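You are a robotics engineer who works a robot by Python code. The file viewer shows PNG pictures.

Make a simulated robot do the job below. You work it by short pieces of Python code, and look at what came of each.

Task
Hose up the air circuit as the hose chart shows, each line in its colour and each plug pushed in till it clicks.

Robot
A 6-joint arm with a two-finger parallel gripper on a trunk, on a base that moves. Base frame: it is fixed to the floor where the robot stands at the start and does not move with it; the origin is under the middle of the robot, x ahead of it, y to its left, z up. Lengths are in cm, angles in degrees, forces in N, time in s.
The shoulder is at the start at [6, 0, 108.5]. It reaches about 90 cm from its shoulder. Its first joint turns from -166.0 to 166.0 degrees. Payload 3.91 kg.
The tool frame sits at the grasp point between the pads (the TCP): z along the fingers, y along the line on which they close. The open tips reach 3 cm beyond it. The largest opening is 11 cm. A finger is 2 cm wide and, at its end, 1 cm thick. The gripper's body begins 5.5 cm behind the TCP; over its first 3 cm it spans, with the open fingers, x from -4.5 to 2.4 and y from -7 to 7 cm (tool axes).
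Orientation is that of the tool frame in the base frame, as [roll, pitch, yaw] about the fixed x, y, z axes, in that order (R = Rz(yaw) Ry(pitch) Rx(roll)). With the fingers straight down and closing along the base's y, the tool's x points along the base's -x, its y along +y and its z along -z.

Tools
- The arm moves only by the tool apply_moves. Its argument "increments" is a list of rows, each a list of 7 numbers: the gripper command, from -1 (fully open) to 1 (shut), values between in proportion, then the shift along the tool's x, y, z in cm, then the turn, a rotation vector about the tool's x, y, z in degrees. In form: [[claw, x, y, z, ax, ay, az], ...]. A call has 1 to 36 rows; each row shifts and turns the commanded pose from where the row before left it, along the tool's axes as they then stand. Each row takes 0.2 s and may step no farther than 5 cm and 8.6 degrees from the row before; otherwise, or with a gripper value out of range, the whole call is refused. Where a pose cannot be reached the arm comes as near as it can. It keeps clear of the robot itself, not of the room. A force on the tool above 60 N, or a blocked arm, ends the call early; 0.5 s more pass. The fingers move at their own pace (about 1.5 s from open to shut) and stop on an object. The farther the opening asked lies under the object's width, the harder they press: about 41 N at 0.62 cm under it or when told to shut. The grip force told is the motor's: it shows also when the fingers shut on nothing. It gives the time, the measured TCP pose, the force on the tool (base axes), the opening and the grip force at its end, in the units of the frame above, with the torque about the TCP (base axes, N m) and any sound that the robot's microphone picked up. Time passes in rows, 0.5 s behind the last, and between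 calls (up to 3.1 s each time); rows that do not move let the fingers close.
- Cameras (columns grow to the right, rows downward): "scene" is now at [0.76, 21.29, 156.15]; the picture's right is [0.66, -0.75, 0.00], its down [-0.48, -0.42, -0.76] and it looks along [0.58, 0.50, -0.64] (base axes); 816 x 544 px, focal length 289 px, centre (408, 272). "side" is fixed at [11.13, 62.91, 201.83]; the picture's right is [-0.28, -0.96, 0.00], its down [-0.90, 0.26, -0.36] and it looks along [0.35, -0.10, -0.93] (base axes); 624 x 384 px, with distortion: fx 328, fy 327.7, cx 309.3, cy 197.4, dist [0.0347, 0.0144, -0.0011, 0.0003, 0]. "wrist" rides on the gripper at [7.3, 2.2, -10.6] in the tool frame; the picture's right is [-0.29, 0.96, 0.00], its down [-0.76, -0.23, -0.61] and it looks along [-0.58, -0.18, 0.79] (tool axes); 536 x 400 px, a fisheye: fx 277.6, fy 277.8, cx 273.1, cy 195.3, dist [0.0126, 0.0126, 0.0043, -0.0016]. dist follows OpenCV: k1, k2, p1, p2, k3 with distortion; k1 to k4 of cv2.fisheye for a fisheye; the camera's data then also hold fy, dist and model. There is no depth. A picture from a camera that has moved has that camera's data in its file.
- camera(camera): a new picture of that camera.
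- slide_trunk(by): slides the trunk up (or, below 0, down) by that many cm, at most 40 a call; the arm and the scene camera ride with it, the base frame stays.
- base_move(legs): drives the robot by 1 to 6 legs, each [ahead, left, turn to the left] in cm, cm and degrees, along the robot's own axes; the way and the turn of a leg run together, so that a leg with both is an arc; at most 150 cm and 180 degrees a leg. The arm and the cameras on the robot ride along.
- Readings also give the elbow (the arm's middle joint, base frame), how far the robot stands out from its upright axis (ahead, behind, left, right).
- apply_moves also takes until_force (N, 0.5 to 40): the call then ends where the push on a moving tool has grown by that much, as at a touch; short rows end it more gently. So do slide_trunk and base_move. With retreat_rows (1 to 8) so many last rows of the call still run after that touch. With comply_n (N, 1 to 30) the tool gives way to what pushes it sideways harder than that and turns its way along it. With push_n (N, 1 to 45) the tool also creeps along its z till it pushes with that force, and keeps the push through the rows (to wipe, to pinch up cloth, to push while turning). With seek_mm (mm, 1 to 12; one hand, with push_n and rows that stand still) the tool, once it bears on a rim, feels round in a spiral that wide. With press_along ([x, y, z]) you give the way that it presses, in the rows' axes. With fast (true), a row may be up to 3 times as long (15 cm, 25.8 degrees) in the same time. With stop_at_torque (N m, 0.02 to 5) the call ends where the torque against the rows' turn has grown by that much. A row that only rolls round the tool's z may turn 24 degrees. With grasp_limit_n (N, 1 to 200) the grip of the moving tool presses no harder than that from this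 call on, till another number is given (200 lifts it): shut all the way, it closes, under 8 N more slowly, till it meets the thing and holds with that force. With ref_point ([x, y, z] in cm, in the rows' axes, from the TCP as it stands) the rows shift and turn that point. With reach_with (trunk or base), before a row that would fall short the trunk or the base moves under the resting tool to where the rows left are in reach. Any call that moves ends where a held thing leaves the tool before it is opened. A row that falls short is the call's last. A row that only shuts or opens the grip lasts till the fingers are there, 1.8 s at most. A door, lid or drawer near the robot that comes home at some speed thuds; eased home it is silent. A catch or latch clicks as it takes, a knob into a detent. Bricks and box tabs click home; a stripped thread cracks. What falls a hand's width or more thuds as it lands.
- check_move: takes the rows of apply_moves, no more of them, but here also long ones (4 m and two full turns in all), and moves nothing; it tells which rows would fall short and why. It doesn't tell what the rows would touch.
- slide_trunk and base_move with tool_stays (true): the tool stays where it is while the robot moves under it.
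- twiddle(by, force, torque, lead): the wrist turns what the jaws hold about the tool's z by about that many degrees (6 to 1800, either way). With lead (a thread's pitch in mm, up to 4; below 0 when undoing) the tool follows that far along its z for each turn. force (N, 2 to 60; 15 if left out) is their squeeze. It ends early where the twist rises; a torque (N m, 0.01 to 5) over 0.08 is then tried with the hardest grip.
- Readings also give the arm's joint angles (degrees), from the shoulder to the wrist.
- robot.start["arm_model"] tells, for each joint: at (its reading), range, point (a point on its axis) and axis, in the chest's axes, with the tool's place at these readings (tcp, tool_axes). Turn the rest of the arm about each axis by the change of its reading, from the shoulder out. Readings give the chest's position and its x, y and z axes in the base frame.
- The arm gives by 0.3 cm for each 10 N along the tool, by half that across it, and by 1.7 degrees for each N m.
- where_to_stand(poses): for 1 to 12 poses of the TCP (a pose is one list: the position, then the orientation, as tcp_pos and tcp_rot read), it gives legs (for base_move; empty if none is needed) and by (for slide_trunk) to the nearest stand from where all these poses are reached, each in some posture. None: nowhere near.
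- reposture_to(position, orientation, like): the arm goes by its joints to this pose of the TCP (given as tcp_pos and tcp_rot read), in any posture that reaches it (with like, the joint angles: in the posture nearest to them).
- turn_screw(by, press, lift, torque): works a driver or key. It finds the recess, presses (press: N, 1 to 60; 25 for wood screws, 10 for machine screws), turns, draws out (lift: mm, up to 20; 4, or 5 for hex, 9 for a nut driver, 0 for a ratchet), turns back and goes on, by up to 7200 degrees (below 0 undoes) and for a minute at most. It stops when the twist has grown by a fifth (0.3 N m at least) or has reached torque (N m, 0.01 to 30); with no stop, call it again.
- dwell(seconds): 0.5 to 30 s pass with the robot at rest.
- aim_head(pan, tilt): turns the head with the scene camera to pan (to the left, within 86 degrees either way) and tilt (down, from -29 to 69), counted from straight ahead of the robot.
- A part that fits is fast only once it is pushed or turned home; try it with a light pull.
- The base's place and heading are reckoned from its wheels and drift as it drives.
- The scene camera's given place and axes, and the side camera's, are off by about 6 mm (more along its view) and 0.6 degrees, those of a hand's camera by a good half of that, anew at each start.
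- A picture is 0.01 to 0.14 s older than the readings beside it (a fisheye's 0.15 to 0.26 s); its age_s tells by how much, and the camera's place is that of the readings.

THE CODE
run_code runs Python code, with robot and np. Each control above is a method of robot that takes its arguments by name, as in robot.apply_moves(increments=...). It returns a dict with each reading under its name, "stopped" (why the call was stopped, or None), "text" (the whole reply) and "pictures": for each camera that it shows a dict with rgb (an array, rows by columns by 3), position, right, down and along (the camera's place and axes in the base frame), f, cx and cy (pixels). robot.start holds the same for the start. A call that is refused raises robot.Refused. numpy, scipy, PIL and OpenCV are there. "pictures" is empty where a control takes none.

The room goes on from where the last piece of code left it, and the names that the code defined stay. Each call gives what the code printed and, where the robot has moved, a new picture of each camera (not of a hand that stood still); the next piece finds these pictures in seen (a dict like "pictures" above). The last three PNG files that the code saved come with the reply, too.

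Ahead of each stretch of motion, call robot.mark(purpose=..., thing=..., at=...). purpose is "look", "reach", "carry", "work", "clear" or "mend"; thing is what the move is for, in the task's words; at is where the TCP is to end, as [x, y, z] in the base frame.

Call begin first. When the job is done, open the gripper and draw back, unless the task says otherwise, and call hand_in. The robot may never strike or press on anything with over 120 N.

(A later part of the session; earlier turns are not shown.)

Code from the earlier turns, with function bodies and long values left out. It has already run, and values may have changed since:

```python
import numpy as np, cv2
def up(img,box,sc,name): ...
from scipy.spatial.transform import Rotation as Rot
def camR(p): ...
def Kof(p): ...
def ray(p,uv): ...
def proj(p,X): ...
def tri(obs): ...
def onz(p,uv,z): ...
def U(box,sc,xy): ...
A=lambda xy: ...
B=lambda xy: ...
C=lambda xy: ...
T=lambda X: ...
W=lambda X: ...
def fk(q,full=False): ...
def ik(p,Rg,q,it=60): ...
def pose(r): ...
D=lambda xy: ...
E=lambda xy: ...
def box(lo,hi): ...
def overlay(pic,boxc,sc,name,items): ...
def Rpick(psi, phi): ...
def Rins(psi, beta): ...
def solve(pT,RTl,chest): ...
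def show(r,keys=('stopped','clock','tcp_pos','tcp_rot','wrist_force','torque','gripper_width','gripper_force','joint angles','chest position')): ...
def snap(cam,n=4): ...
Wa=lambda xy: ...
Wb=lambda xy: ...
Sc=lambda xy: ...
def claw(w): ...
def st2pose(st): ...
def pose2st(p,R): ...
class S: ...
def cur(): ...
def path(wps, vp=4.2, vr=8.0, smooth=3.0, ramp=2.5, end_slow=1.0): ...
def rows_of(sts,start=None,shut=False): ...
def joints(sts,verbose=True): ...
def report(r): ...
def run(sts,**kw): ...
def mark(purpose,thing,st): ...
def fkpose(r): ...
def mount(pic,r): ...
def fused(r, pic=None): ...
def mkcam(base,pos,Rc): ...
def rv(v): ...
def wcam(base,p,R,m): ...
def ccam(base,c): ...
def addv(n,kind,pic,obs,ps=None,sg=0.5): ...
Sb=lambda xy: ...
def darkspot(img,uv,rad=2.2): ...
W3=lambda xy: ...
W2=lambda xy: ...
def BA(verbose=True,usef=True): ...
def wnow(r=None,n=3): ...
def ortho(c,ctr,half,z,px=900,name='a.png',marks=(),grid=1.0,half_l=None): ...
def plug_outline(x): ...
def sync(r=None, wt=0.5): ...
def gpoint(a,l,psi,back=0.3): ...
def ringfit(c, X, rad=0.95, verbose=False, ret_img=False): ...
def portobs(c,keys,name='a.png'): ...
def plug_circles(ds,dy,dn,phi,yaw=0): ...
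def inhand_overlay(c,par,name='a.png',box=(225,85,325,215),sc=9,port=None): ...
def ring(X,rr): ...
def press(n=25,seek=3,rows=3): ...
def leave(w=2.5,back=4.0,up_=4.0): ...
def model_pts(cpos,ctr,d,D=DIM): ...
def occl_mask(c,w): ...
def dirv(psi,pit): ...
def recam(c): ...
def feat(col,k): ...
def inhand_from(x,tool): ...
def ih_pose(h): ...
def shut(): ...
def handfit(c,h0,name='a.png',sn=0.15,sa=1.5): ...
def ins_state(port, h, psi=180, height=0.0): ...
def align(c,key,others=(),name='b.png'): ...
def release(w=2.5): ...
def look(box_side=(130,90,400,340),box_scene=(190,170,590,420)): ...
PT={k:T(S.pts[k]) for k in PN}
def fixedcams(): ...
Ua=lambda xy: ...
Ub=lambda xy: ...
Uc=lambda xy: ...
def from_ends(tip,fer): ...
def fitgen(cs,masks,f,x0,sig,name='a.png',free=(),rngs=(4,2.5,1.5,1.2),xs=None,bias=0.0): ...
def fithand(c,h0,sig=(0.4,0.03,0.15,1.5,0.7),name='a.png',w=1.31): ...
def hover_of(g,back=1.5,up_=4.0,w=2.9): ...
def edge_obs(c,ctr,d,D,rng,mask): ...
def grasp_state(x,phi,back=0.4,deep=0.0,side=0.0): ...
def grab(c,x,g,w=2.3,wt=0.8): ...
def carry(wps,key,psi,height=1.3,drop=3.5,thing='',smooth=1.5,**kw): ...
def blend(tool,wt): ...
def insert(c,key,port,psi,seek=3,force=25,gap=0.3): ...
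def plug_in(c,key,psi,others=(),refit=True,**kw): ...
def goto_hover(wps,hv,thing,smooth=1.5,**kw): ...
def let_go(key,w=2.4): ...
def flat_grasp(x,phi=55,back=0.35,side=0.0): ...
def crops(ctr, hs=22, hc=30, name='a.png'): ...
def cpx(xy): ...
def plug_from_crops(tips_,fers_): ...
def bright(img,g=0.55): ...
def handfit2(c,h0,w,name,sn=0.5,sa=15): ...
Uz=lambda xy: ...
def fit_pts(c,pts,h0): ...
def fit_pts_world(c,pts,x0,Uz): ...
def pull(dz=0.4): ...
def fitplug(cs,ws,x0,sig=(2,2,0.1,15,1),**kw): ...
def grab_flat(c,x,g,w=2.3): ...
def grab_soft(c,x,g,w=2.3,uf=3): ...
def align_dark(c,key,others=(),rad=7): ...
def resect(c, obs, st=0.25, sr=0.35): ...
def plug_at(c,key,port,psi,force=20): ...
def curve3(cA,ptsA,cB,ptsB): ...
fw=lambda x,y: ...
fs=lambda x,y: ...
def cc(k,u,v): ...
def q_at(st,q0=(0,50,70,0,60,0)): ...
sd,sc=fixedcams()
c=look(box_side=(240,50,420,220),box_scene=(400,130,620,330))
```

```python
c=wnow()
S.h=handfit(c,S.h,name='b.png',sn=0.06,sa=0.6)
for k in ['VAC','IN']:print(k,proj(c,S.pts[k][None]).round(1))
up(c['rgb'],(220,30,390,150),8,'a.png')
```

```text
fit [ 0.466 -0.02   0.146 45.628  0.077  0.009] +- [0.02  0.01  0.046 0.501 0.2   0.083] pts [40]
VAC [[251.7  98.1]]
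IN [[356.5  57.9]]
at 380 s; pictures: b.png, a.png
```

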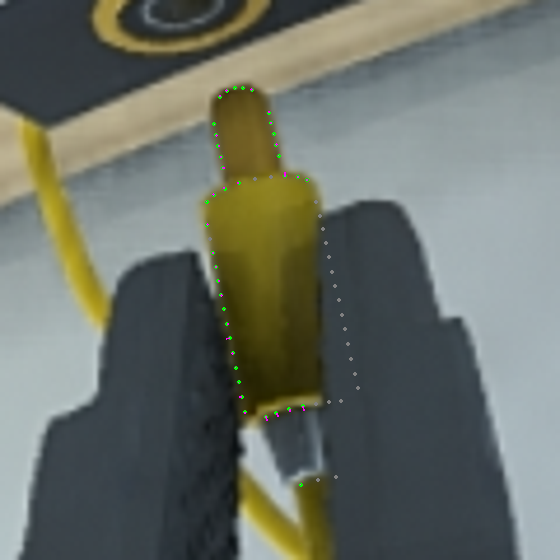

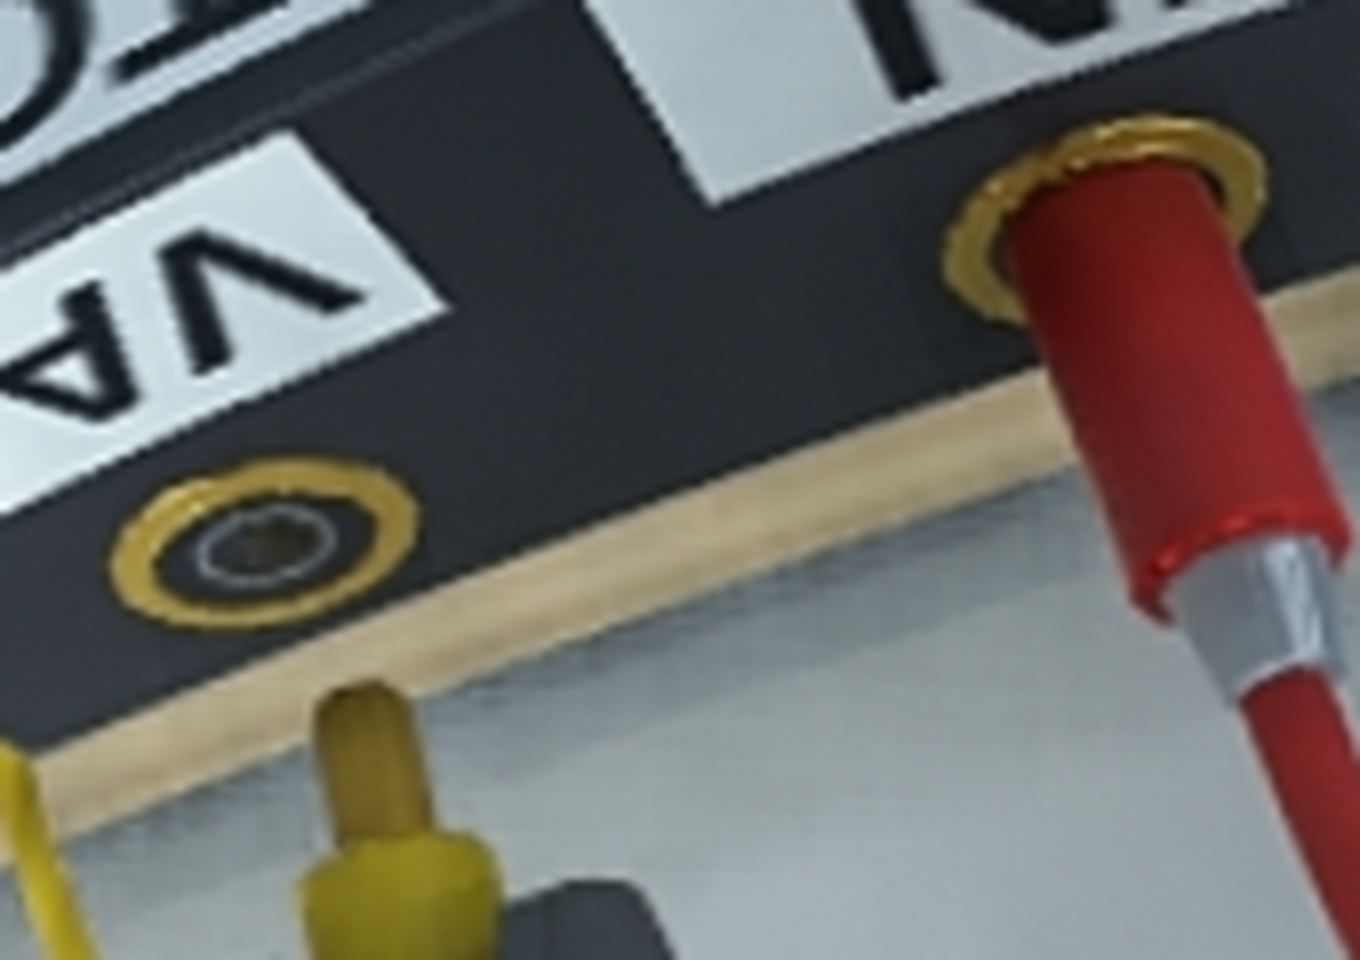

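```python
s=robot.start
obs={'VAC':((220+265/8-0.5,30+546/8-0.5),0.3),'IN':((220+1105/8-0.5,30+220/8-0.5),0.6)}
F=resect(c,obs,0.12,0.25);port=F('VAC');print(port-np.array(PT['VAC']))
blend(c['tool'],0.7)
ok=plug_at(c,'VAC',port,168);print(ok)
```

```text
d [-0.01  0.07  0.  ] [-0.06  0.    0.06] sd [0.07 0.03 0.04 0.22 0.24 0.24]
{'VAC': [-0.0, -0.1], 'IN': [-0.0, 0.3]}
[-0.00901774  0.06611565  0.00402302]
corr [-0.61 -0.18 -0.81 -0.45 -0.84]
t 380.4 stop None | meas [101.96  -9.45  98.7  167.94 -44.5 ] d [-0.09 -0.02 -0.08 -0.06 -0.13] | F [ 0.6  0.2 -0.4] Tq [ 0.    0.   -0.01] w 1.34 41.0 | q [27.9, 66.3, 0.0, 37.7, 18.5, 33.9, -25.8] chest z 108.47
   + joints allow a turn about the tool's z of [190.0, -140.0]
t 383.6 stop stopped in row 3: it sank and bears again, or is held from two sides; the commanded pose is now the measured one | meas [101.91  -9.48  97.1  168.18 -46.2 ] d [-0.13 -0.05 -1.68  0.18 -1.83] | F [-3.4  0.8  2.8] Tq [-0.02  0.08 -0.05] w 1.34 41.1 | q [28.1, 66.7, 0.0, 40.8, 22.2, 29.0, -29.8] chest z 108.45
   + mean force [-1.29, -0.58, 7.28]
   + joints allow a turn about the tool's z of [200.0, -140.0]
   + the tool went since the first touch [-0.12, -0.05, -1.27]
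   + heard snap
   + stopped in row 3 it sank and bears again, or is held from two sides; the commanded pose is now the measured one
depth 1.38 lateral [-0.13 -0.05] heard snap
t 384.2 stop None | meas [101.91  -9.48  97.1  168.03 -45.9 ] d [ 0.01 -0.   -0.32 -0.14  0.3 ] | F [-2.5 -0.9 -2. ] Tq [-0.07  0.16 -0.01] w 1.34 41.4 | q [28.0, 66.7, 0.0, 40.7, 21.6, 29.3, -29.3] chest z 108.46
   + joints allow a turn about the tool's z of [200.0, -140.0]
PULL rose -0.0 Fz -2.0
False
at 384 s; pictures: scene, wrist, side, e.png
```

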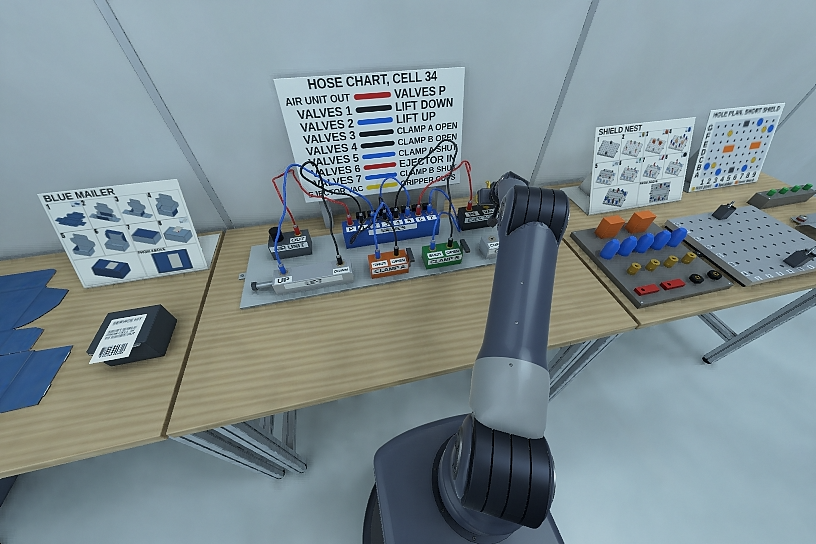

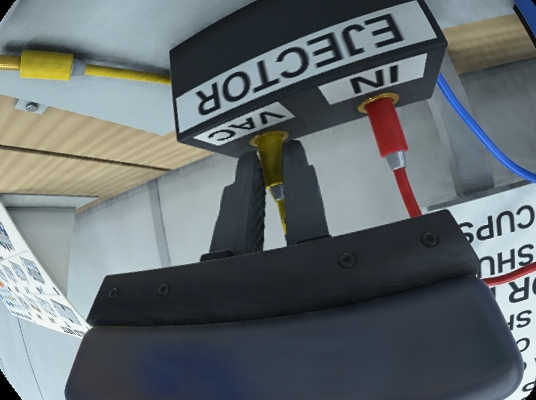

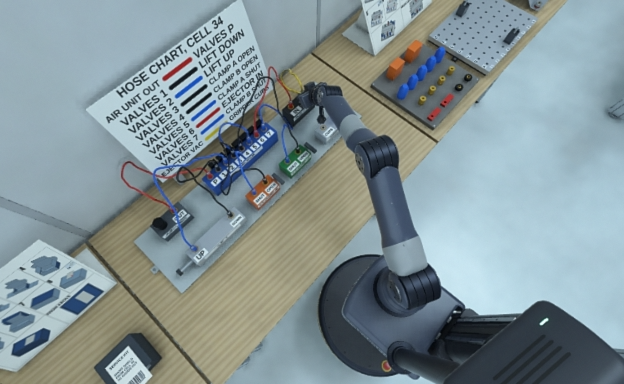

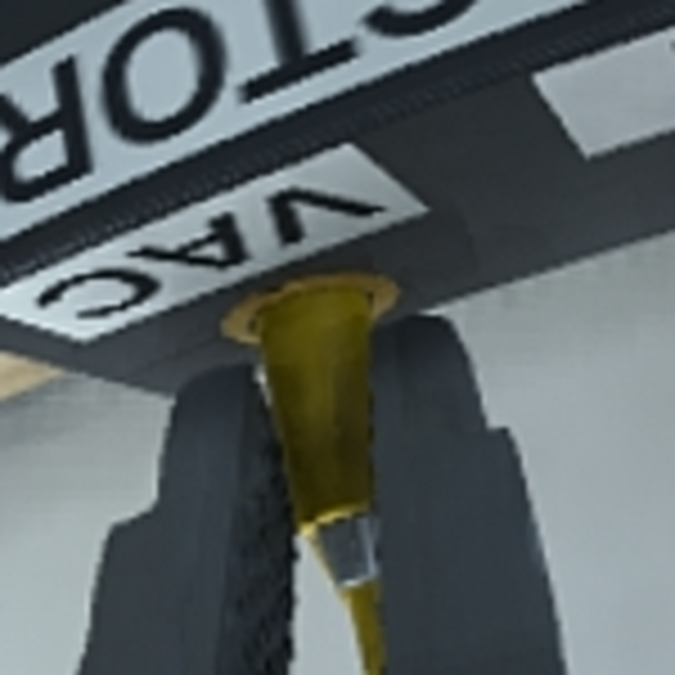

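```python
c=look(box_side=(260,50,400,170),box_scene=(430,150,600,310))
up(c['rgb'],(0,0,200,150),7,'a.png')
for nm,uv in dict(body0=(21,65),body1=(71,66),fer=(85,69),h1=(130,76),h2=(170,81),tab=(33,104)).items():
    print(nm,[T(onz(c,uv,z)).round(1) for z in (89.3,90,91)])
```

```text
body0 [array([ 91.3, -18.6,  89.3]), array([ 91.1, -17.7,  90. ]), array([ 90.8, -16.4,  91. ])]
body1 [array([ 94. , -17.2,  89.3]), array([ 93.6, -16.4,  90. ]), array([ 93. , -15.2,  91. ])]
fer [array([ 94.9, -17. ,  89.3]), array([ 94.4, -16.2,  90. ]), array([ 93.8, -15. ,  91. ])]
h1 [array([ 97.7, -16. ,  89.3]), array([ 97.1, -15.3,  90. ]), array([ 96.2, -14.2,  91. ])]
h2 [array([100.3, -14.9,  89.3]), array([ 99.5, -14.2,  90. ]), array([ 98.4, -13.2,  91. ])]
tab [array([ 93.6, -22.3,  89.3]), array([ 93.2, -21.2,  90. ]), array([ 92.7, -19.5,  91. ])]
at 384 s; pictures: b.png, c.png, a.png
```

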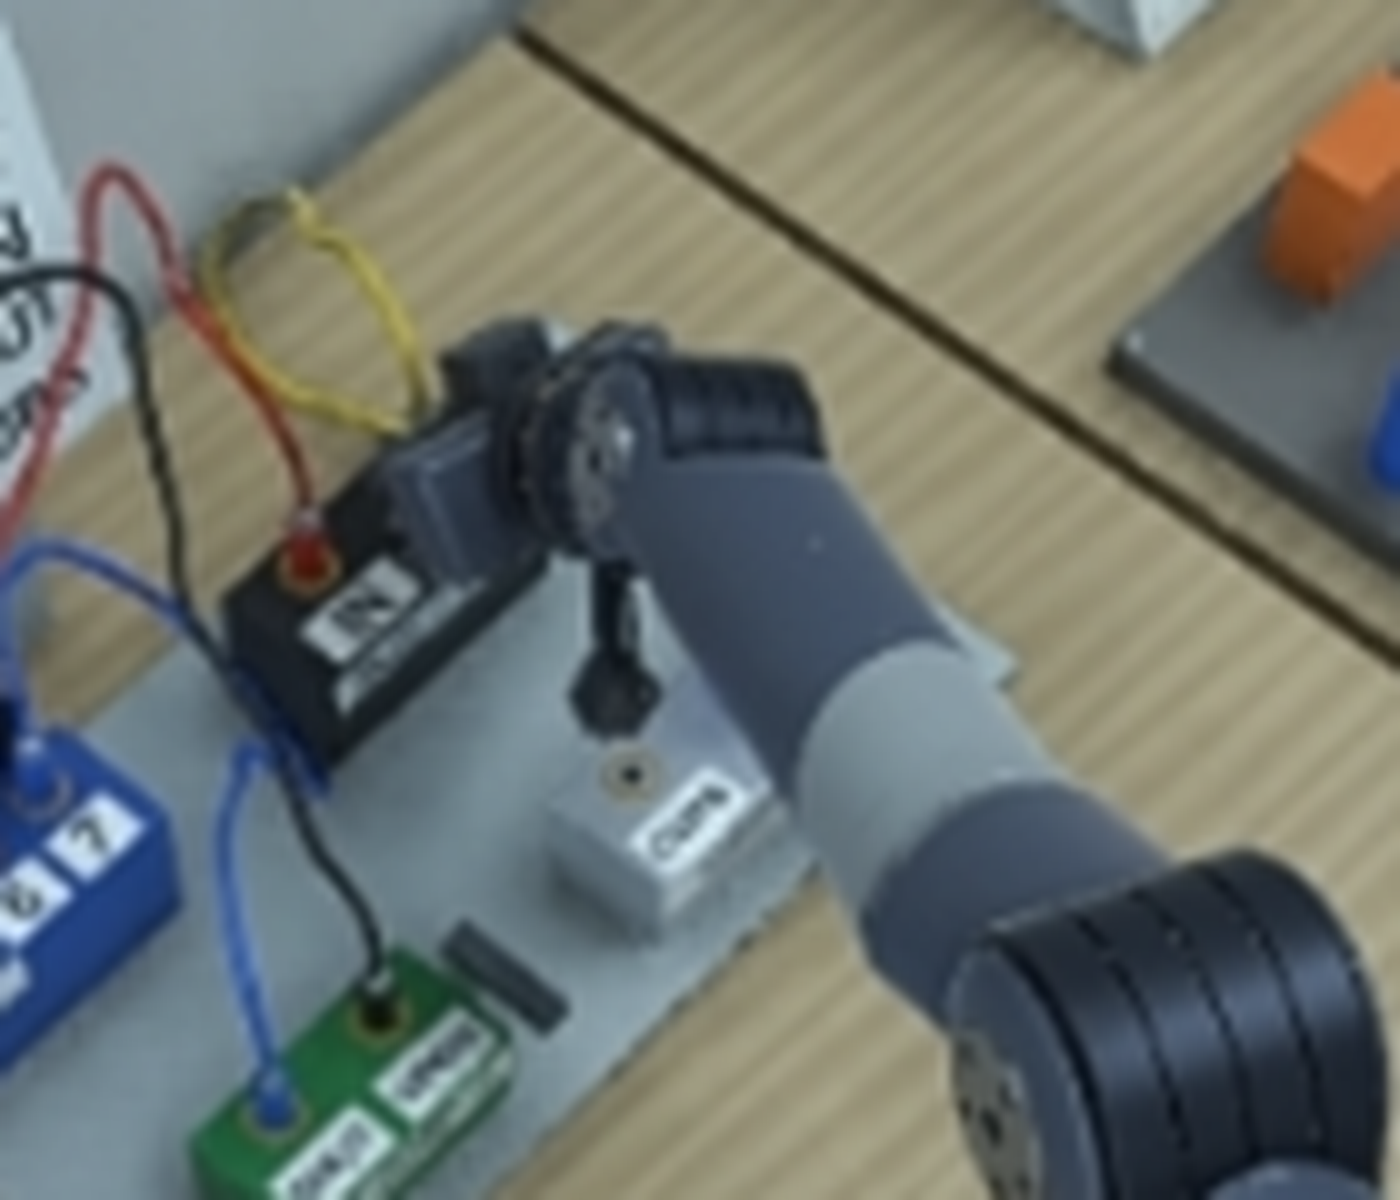

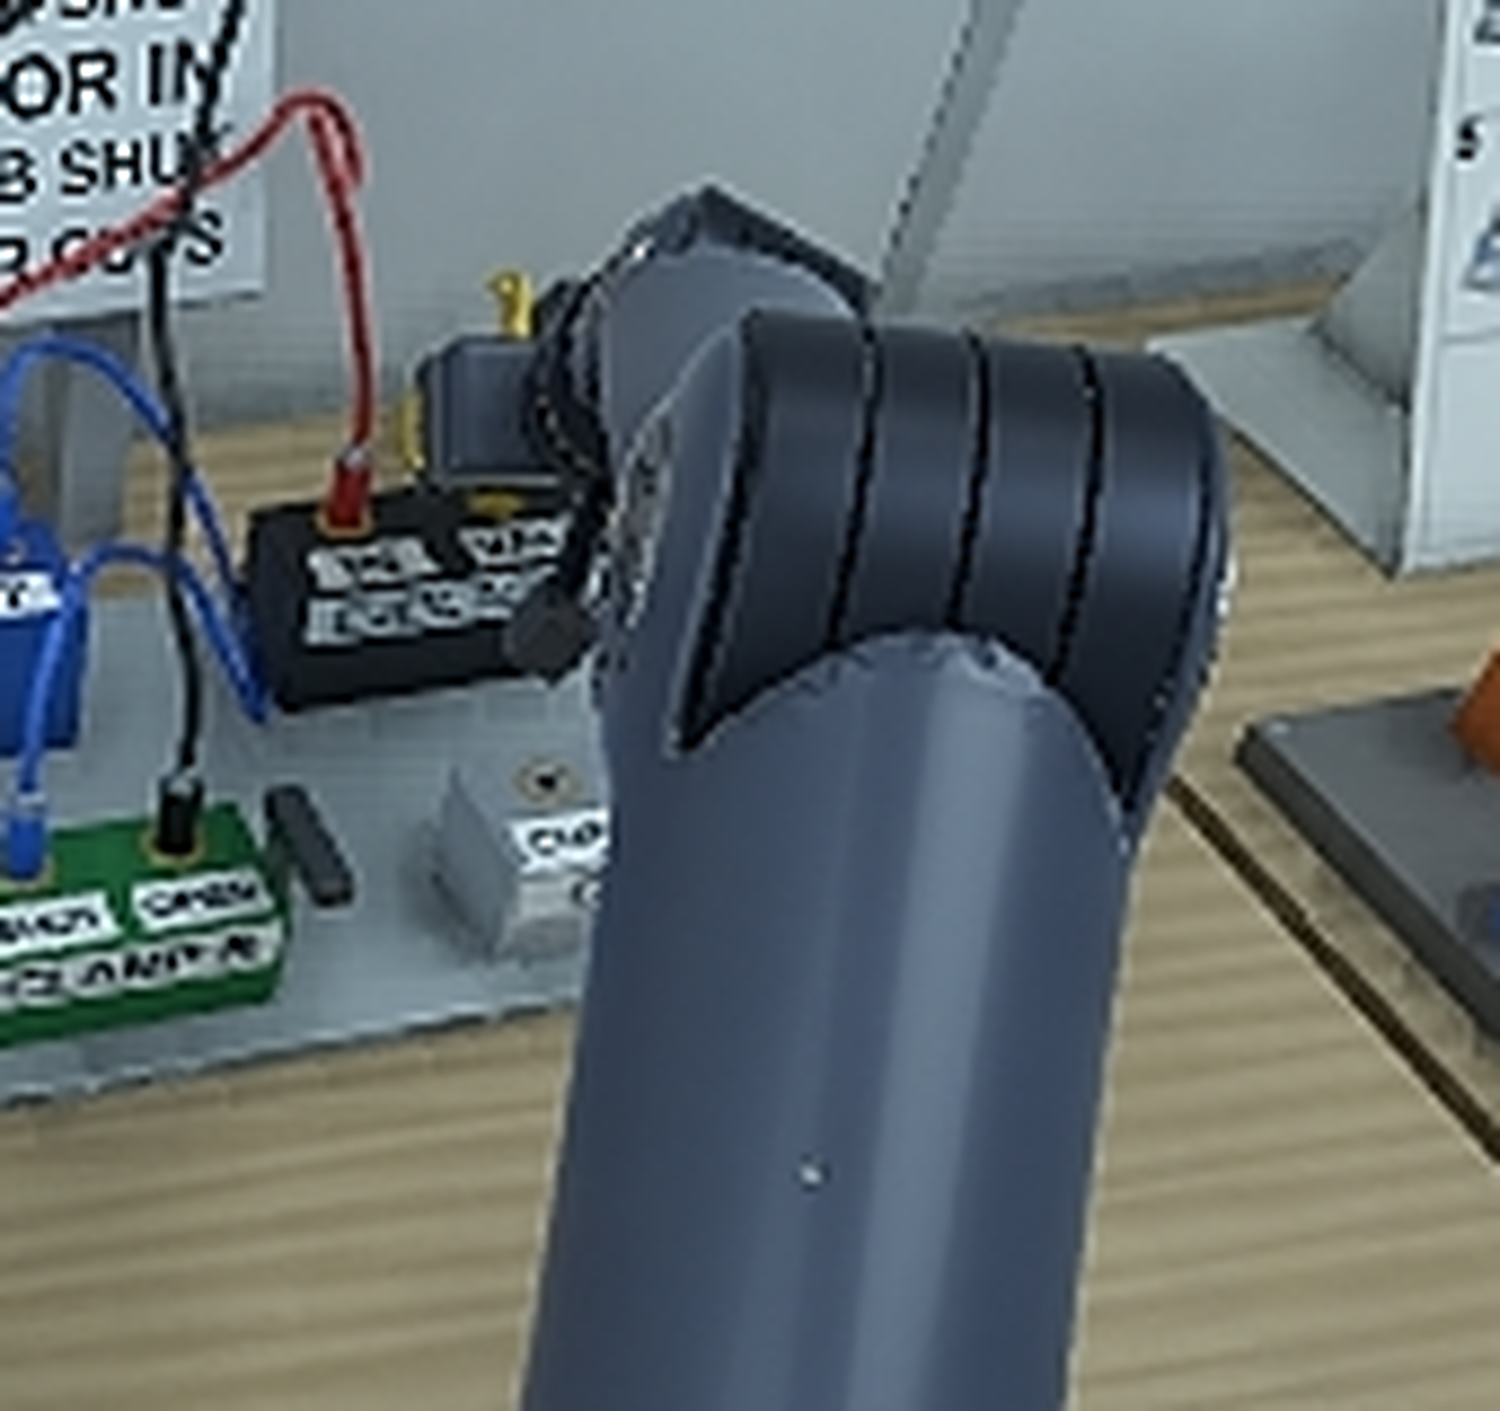

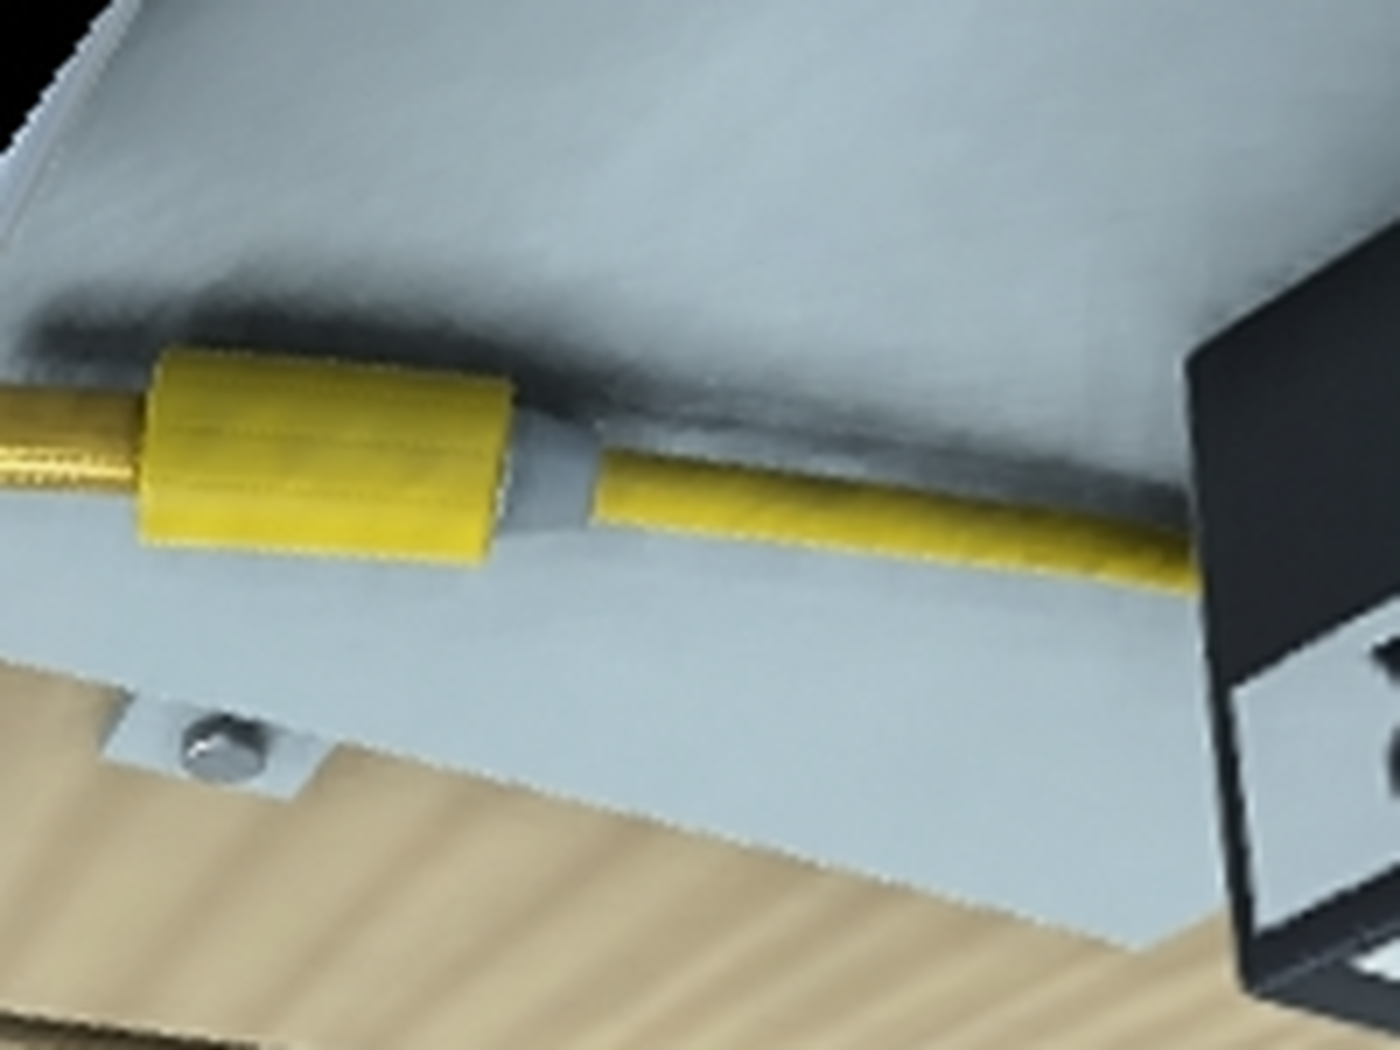

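```python
S.col='yellow'
x=fitplug([c],[None],[92.6,-17.8,89.4,206,0],(1,1,0.15,10,1),name='a.png');print(x)
up(c['rgb'],(100,0,480,200),3.8,'b.png')
print('ej FR top',T(onz(c,(178,140),95.12)).round(1),'FR bottom',[T(onz(c,(170,51),z)).round(1) for z in (88.5,88.7,88.9)],'FL top',T(onz(c,(447,40),95.12)).round(1),'BL top',T(onz(c,(430,97),95.12)).round(1))
print(s['arm_model'])
print('plate BR',[T(onz(c,(163,135),z)).round(1) for z in (88.5,88.7,88.9)])
sd,sc=fixedcams()
up(sc['rgb'],(300,300,700,544),3.6,'c.png')
```

```text
fit [ 92.295 -16.908  90.073 201.783  -0.112   0.   ] +- [0.027 0.069 0.056 1.119 0.793 0.001] pts [56]
[ 92.29478003 -16.90802519  90.07268986 201.78336462  -0.11249566]
ej FR top [ 97.8 -12.6  95.1] FR bottom [array([ 98.6, -13.3,  88.5]), array([ 98.5, -13.1,  88.7]), array([ 98.3, -13. ,  88.9])] FL top [97.5  0.1 95.1] BL top [103.5   0.1  95.1]
{'at': [-29.12, 5.82, 0.0, 81.99, 0.0, 92.2, 29.12], 'range': [[-164.0, 164.0], [-84.0, 118.0], [0.0, 0.0], [2.0, 152.0], [-164.0, 164.0], [-115.0, 115.0], [-172.0, 172.0]], 'point': [[5.98, -0.07, -16.55], [5.98, -0.08, 0.02], [6.94, 0.45, 10.88], [6.59, 0.24, 36.53], [16.08, 5.52, 33.95], [36.02, 16.63, 34.84], [36.02, 16.64, 27.84]], 'axis': [[0.0002, 0.0007, -1.0], [-0.4866, 0.8736, 0.0005], [0.0, 0.0, 0.0], [-0.4866, 0.8736, 0.0005], [0.873, 0.4862, 0.0388], [-0.4866, 0.8736, 0.0005], [0.0001, 0.0007, -1.0]], 'slides': [False, False, False, False, False, False, False], 'tcp': [36.02, 16.64, 14.34], 'tool_axes': [[-1.0, 0.0, -0.0001], [0.0, 1.0, 0.0007], [0.0001, 0.0007, -1.0]]}
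plate BR [array([107.7, -23. ,  88.5]), array([107.4, -22.7,  88.7]), array([107.1, -22.4,  88.9])]
at 384 s; pictures: a.png, b.png, c.png
```

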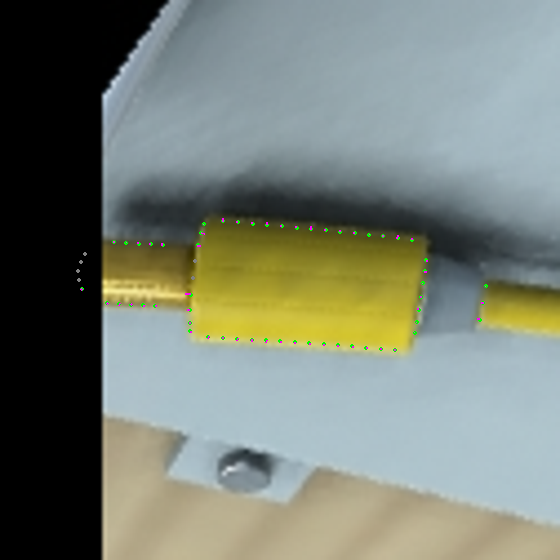

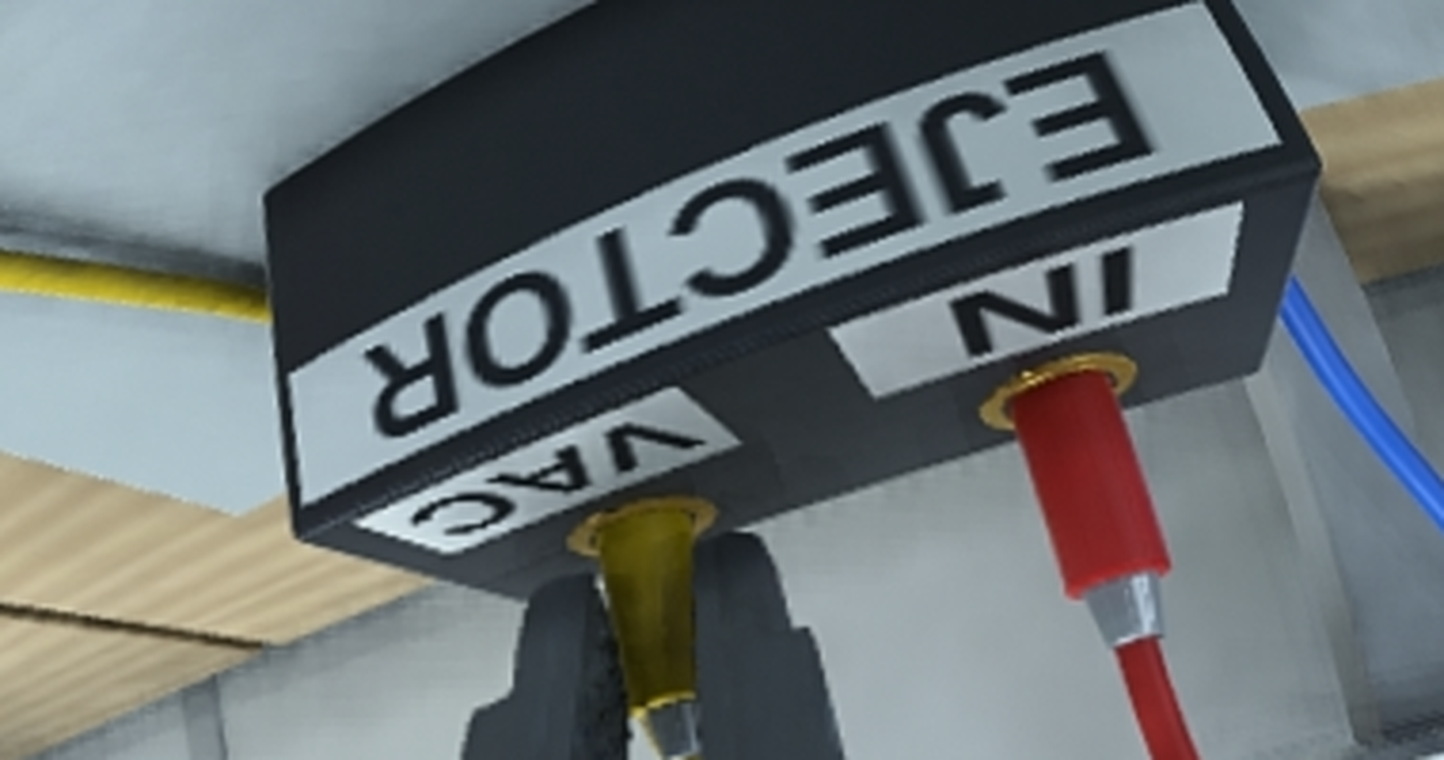

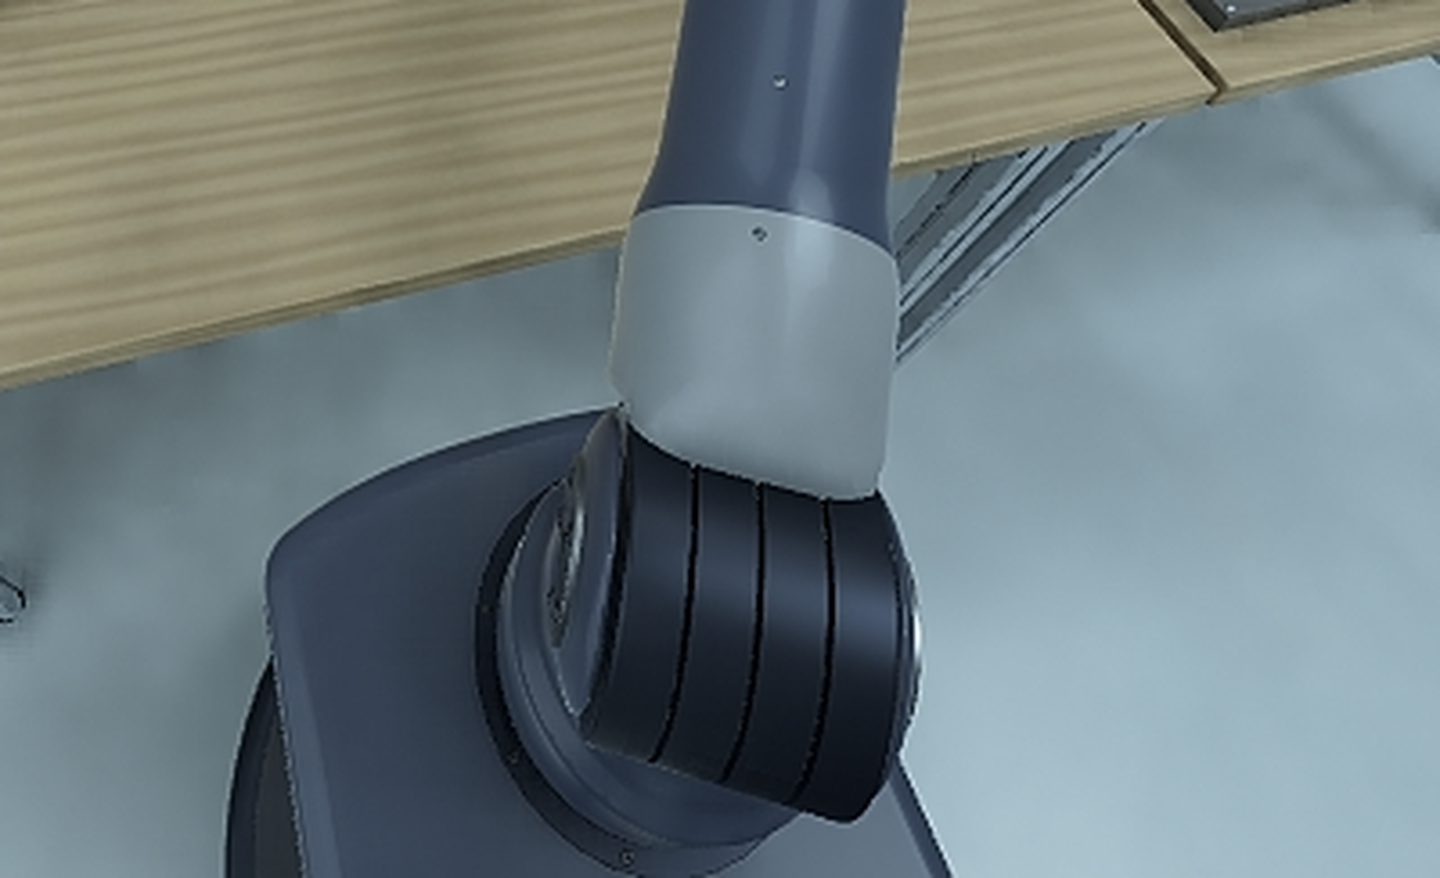

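```python
sd,sc=fixedcams()
up(sd['rgb'],(300,130,520,384),5.5,'a.png')
for z in (80,84,88,90):print(z,'scene front-left corner',T(onz(sc,(374.5,456),z)).round(1),'front mid',T(onz(sc,(470,413),z)).round(1))
print('table edge',T(onz(sc,(470,362),88.1)).round(1),T(onz(sc,(300,403),88.1)).round(1),T(onz(sc,(637,327),88.1)).round(1))
print(T(np.array([np.cos(np.radians(33)),np.sin(np.radians(33)),0])))
g=flat_grasp(x,20,back=0.8);g[2]+=1.25;print(g)
def posrow(st):
    p,R=st2pose(st);return [float(v) for v in p]+[float(v) for v in Rot.from_matrix(R).as_euler('xyz',degrees=True)]
hv=hover_of(g,0.5,4,w=2.6)
r_=robot.where_to_stand(poses=[posrow(g),posrow(hv),posrow(ins_state(PT['CUPS'],[0.8,0,0.1,20,0],200,0))]);print(r_['text'])
```

```text
80 scene front-left corner [38.5 40.5 80. ] front mid [42.2 16.6 80. ]
84 scene front-left corner [37.7 40.3 84. ] front mid [41.3 17.6 84. ]
88 scene front-left corner [37.  40.1 88. ] front mid [40.4 18.7 88. ]
90 scene front-left corner [36.6 39.9 90. ] front mid [39.9 19.2 90. ]
table edge [51.3 14.5 88.1] [50.6 54.7 88.1] [ 50.8 -32.6  88.1]
[0.99964311 0.02671421 0.        ]
[93.03765492223951, -16.611146599990672, np.float64(89.89875537488952), 201.78336462169554, 20]
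legs: [[30.0, -7.5, 0.0]]
by: -20.0
at 384 s; pictures: scene, wrist, side, a.png
```

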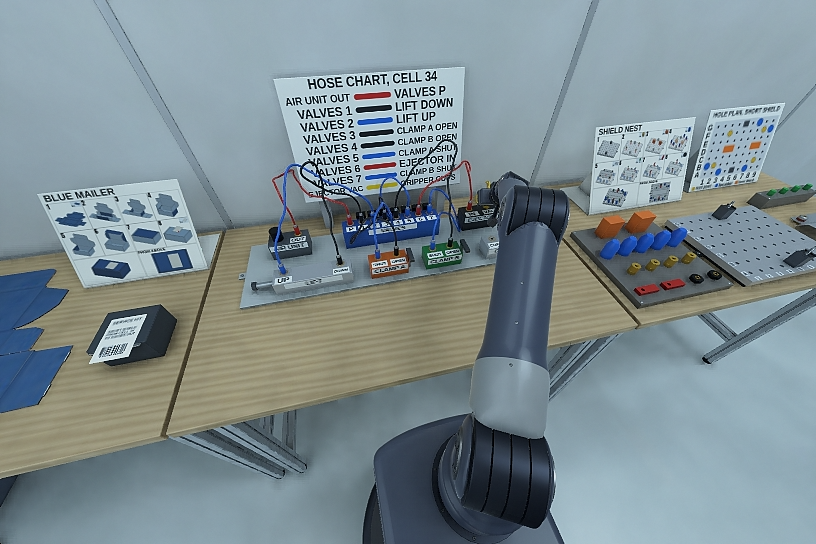

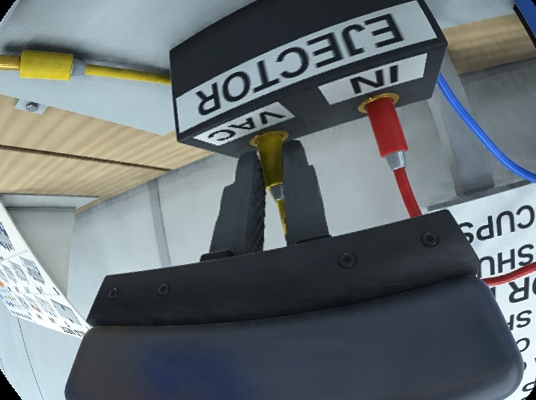

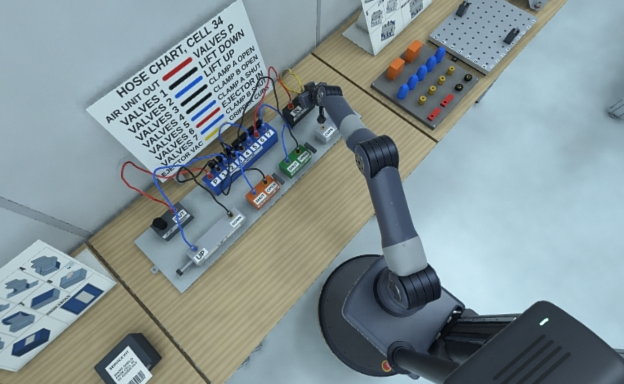

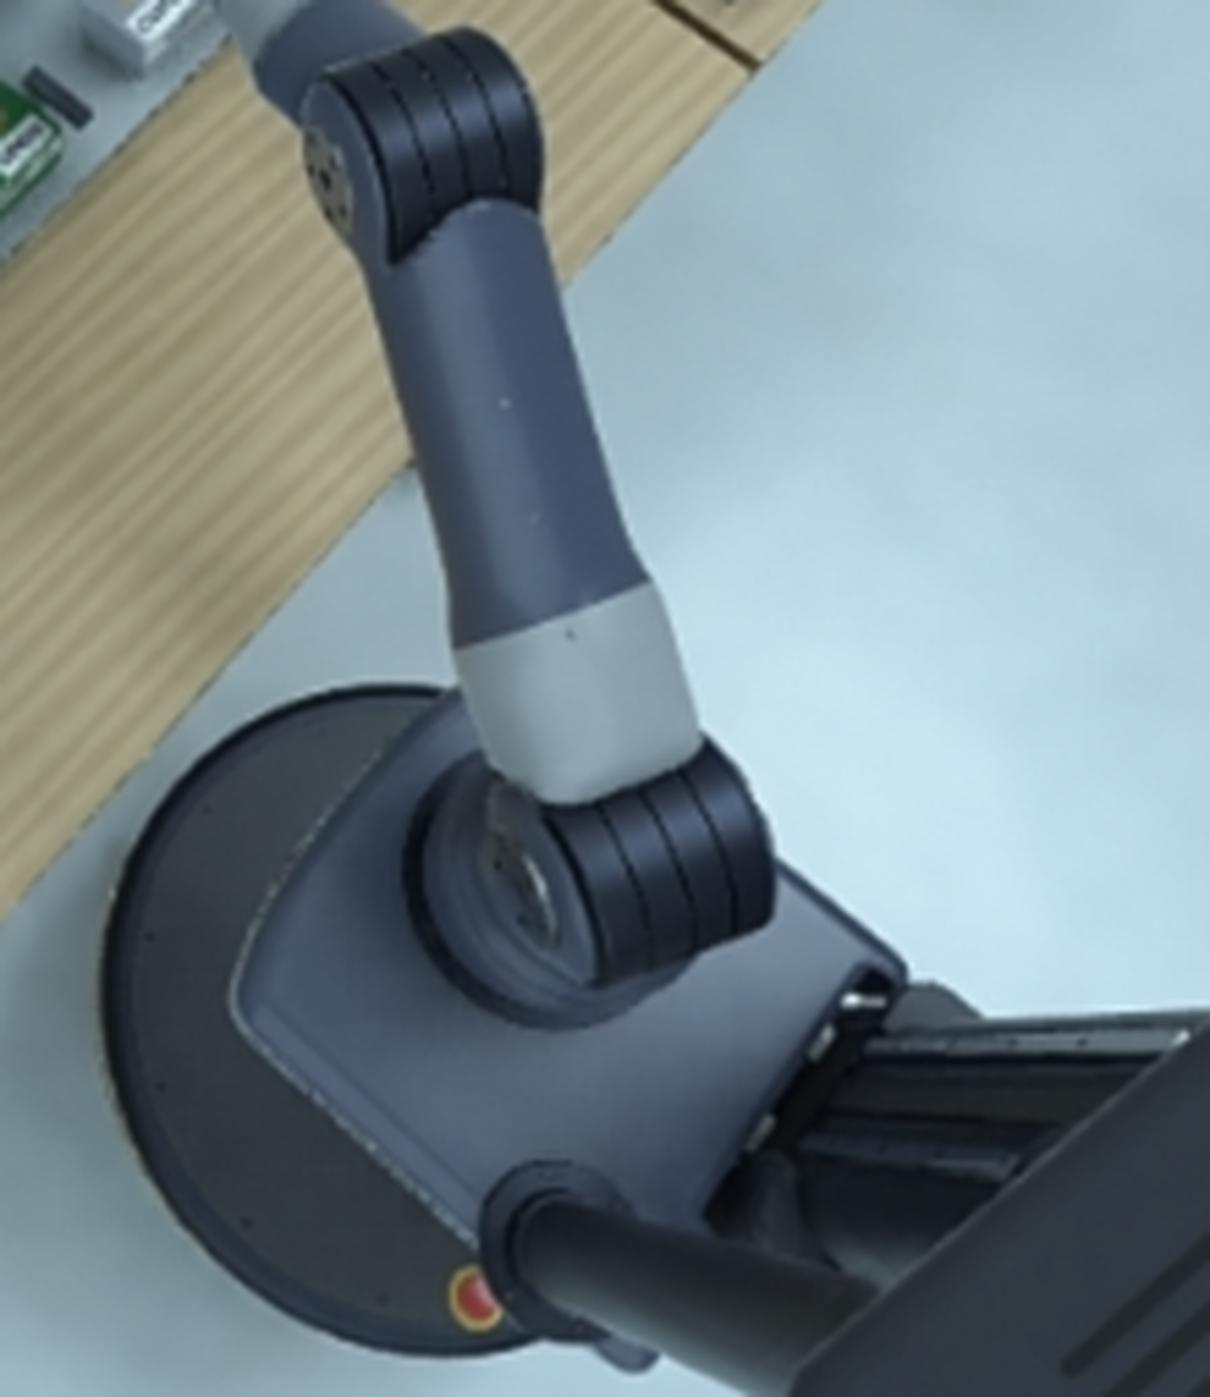

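```python
p_,e_=tri([(sd,(341.7,312.2)),(sc,(374.5,456))]);print('corner',T(p_).round(1),e_)
for uv in [(347,293),(357,279),(370,264),(383,255)]:print(T(onz(sd,uv,p_[2])).round(1))
print('legs',[T(onz(sc,uv,0)).round(1) for uv in [(531,410),(523,396),(515,368),(305,472),(278,478)]])
ch0=np.array(S.last['chest position']);CA0=np.array(S.last['chest axes'])
def q_from(st,leg,q0):
    ch=ch0+CA0[0]*leg[0]+CA0[1]*leg[1];CA=CA0@Rot.from_euler('z',leg[2],degrees=True).as_matrix().T
    p,R=st2pose(st);q,e=ik(CA@(p-ch),CA@R,np.array(q0,float));return q.round(0),round(e,2)
for leg in [(5,-20,0),(6,-22,0),(6,-26,0),(7,-24,0),(7,-28,0)]:
    print(leg,'centre',T(ch0+CA0[0]*leg[0]+CA0[1]*leg[1]).round(1))
    for phi in (15,20,25):
        g=flat_grasp(x,phi,back=0.8);g[2]+=1.25
        print('  ',phi,*q_from(g,leg,(10,70,35,10,90,-30)),*q_from(hover_of(g,-0.5,4),leg,(10,70,35,10,90,-30)))
    print('   ins',*q_from(ins_state(PT['CUPS'],[0.8,0,0.1,22,0],202,-1.5),leg,(20,30,120,110,50,-120)))
```

```text
corner [37.1 39.9 87.8] [0.16550182539320146, 0.16550182539320124]
[39.9 34.  87.8]
[40.4 28.2 87.8]
[40.4 21.3 87.8]
[39.  15.8 87.8]
legs [array([ 55.6, -35. ,   0. ]), array([ 62.8, -34.3,   0. ]), array([ 77.7, -37.2,   0. ]), array([54.1, 76.2,  0. ]), array([54.4, 87.7,  0. ])]
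(5, -20, 0) centre [ 28.1   2.4 108.4]
   15 [ 16.  73.  29.  -9.  90. -36.] 0.0 [ 17.  69.  29.  -9.  94. -37.] 0.0
   20 [ 15.  77.  20. -12.  98. -36.] 0.0 [ 16.  74.  21. -12. 101. -37.] 0.0
   25 [ 15.  84.   9. -15. 108. -37.] 0.0 [ 15.  80.  10. -15. 110. -38.] 0.0
   ins [  27.   47.  107.  120.   52. -156.] 0.0
(6, -22, 0) centre [ 29.2   0.4 108.4]
   15 [ 15.  70.  36.  -9.  87. -34.] 0.0 [ 15.  66.  36.  -9.  91. -35.] 0.0
   20 [ 14.  73.  29. -11.  95. -34.] 0.0 [ 14.  70.  29. -11.  98. -34.] 0.0
   25 [ 13.  78.  20. -14. 103. -34.] 0.0 [ 13.  74.  21. -14. 105. -35.] 0.0
   ins [  25.   46.  111.  124.   53. -159.] 0.0
(6, -26, 0) centre [ 29.3  -3.6 108.4]
   15 [ 11.  68.  39.  -8.  86. -30.] 0.0 [ 12.  64.  40.  -8.  89. -31.] 0.0
   20 [ 11.  72.  33. -10.  93. -30.] 0.0 [ 11.  68.  33. -10.  96. -31.] 0.0
   25 [ 10.  76.  25. -13. 101. -30.] 0.0 [ 10.  72.  26. -13. 104. -31.] 0.0
   ins [  18.   45.  113.  132.   52. -163.] 0.0
(7, -24, 0) centre [ 30.2  -1.6 108.4]
   15 [ 13.  67.  41.  -8.  84. -32.] 0.0 [ 14.  63.  42.  -8.  88. -33.] 0.0
   20 [ 12.  70.  35. -11.  92. -31.] 0.0 [ 13.  67.  35. -11.  95. -32.] 0.0
   25 [ 12.  74.  28. -13.  99. -32.] 0.0 [ 12.  71.  29. -13. 102. -32.] 0.0
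   ins [  22.   45.  114.  128.   53. -162.] 0.0
(7, -28, 0) centre [ 30.3  -5.6 108.4]
   15 [ 10.  65.  44.  -8.  83. -28.] 0.0 [ 10.  61.  45.  -8.  87. -29.] 0.0
   20 [  9.  69.  38. -10.  91. -28.] 0.0 [  9.  65.  39. -10.  94. -29.] 0.0
   25 [  8.  73.  31. -12.  98. -28.] 0.0 [  8.  69.  32. -12. 101. -29.] 0.0
   ins [  16.   44.  116.  137.   53. -166.] 0.01
at 384 s; pictures: none, as the robot has not moved
```

```python
S.xy=x.copy()
let_go('VAC',2.2)
lv=leave(2.4,6,5)
sts=path([lv]);joints(sts);run(sts)
g=flat_grasp(S.xy,23,back=0.8);g[2]+=1.25
mark('reach','free yellow plug of line 9',g)
r=robot.base_move(legs=[[6,-22,0]],tool_stays=True);S.last=r;S.log.append(r);report(r)
print(r['robot x, y, heading'],T(np.array(r['chest position'])))
c=look(box_side=(260,50,420,190),box_scene=(330,130,560,330))
```

```text
t 384.9 stop None | meas [101.98  -9.38  97.4  167.99 -46.3 ] d [ 0.08  0.09 -0.02 -0.19 -0.1 ] | F [0.7 0.3 0.5] Tq [ 0.02 -0.   -0.02] w 2.24 0.0 | q [27.9, 66.6, 0.0, 40.7, 21.8, 29.0, -29.4] chest z 108.48
   + mean force [-0.79, -1.32, -1.09]
   + joints allow a turn about the tool's z of [200.0, -140.0]
n 4 qend [ 29.  53.  58.  27.  26. -35.] min [ 28.  53.  41.  22.  26. -35.] max [ 29.  67.  58.  27.  29. -29.] maxstep [1. 5. 7. 2. 1. 2.] err 0.0
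t 386.2 stop None | meas [ 96.22  -8.16 102.36 168.13 -46.6 ] d [ 0.12  0.   -0.04  0.11 -0.32] | F [-1.4  0.2  0.1] Tq [ 0.    0.   -0.03] w 2.35 0.1 | q [29.4, 53.3, 0.0, 57.8, 26.9, 25.9, -35.6] chest z 108.47
   + joints allow a turn about the tool's z of [210.0, -130.0]
t 391.3 stop None | meas [ 95.95  -7.84 102.41 167.89 -46.5 ] d [-0.15  0.32  0.   -0.14 -0.22] | F [0.2 0.3 0.1] Tq [ 0.    0.02 -0.02] w 2.35 0.2 | q [8.1, 36.1, 0.0, 89.2, -26.2, 9.2, 29.6] chest z 108.41
[24.49, 15.49, 33.0] [ 28.924803     0.63322284 108.41      ]
at 391 s; pictures: scene, wrist, side, a.png, b.png, c.png
```

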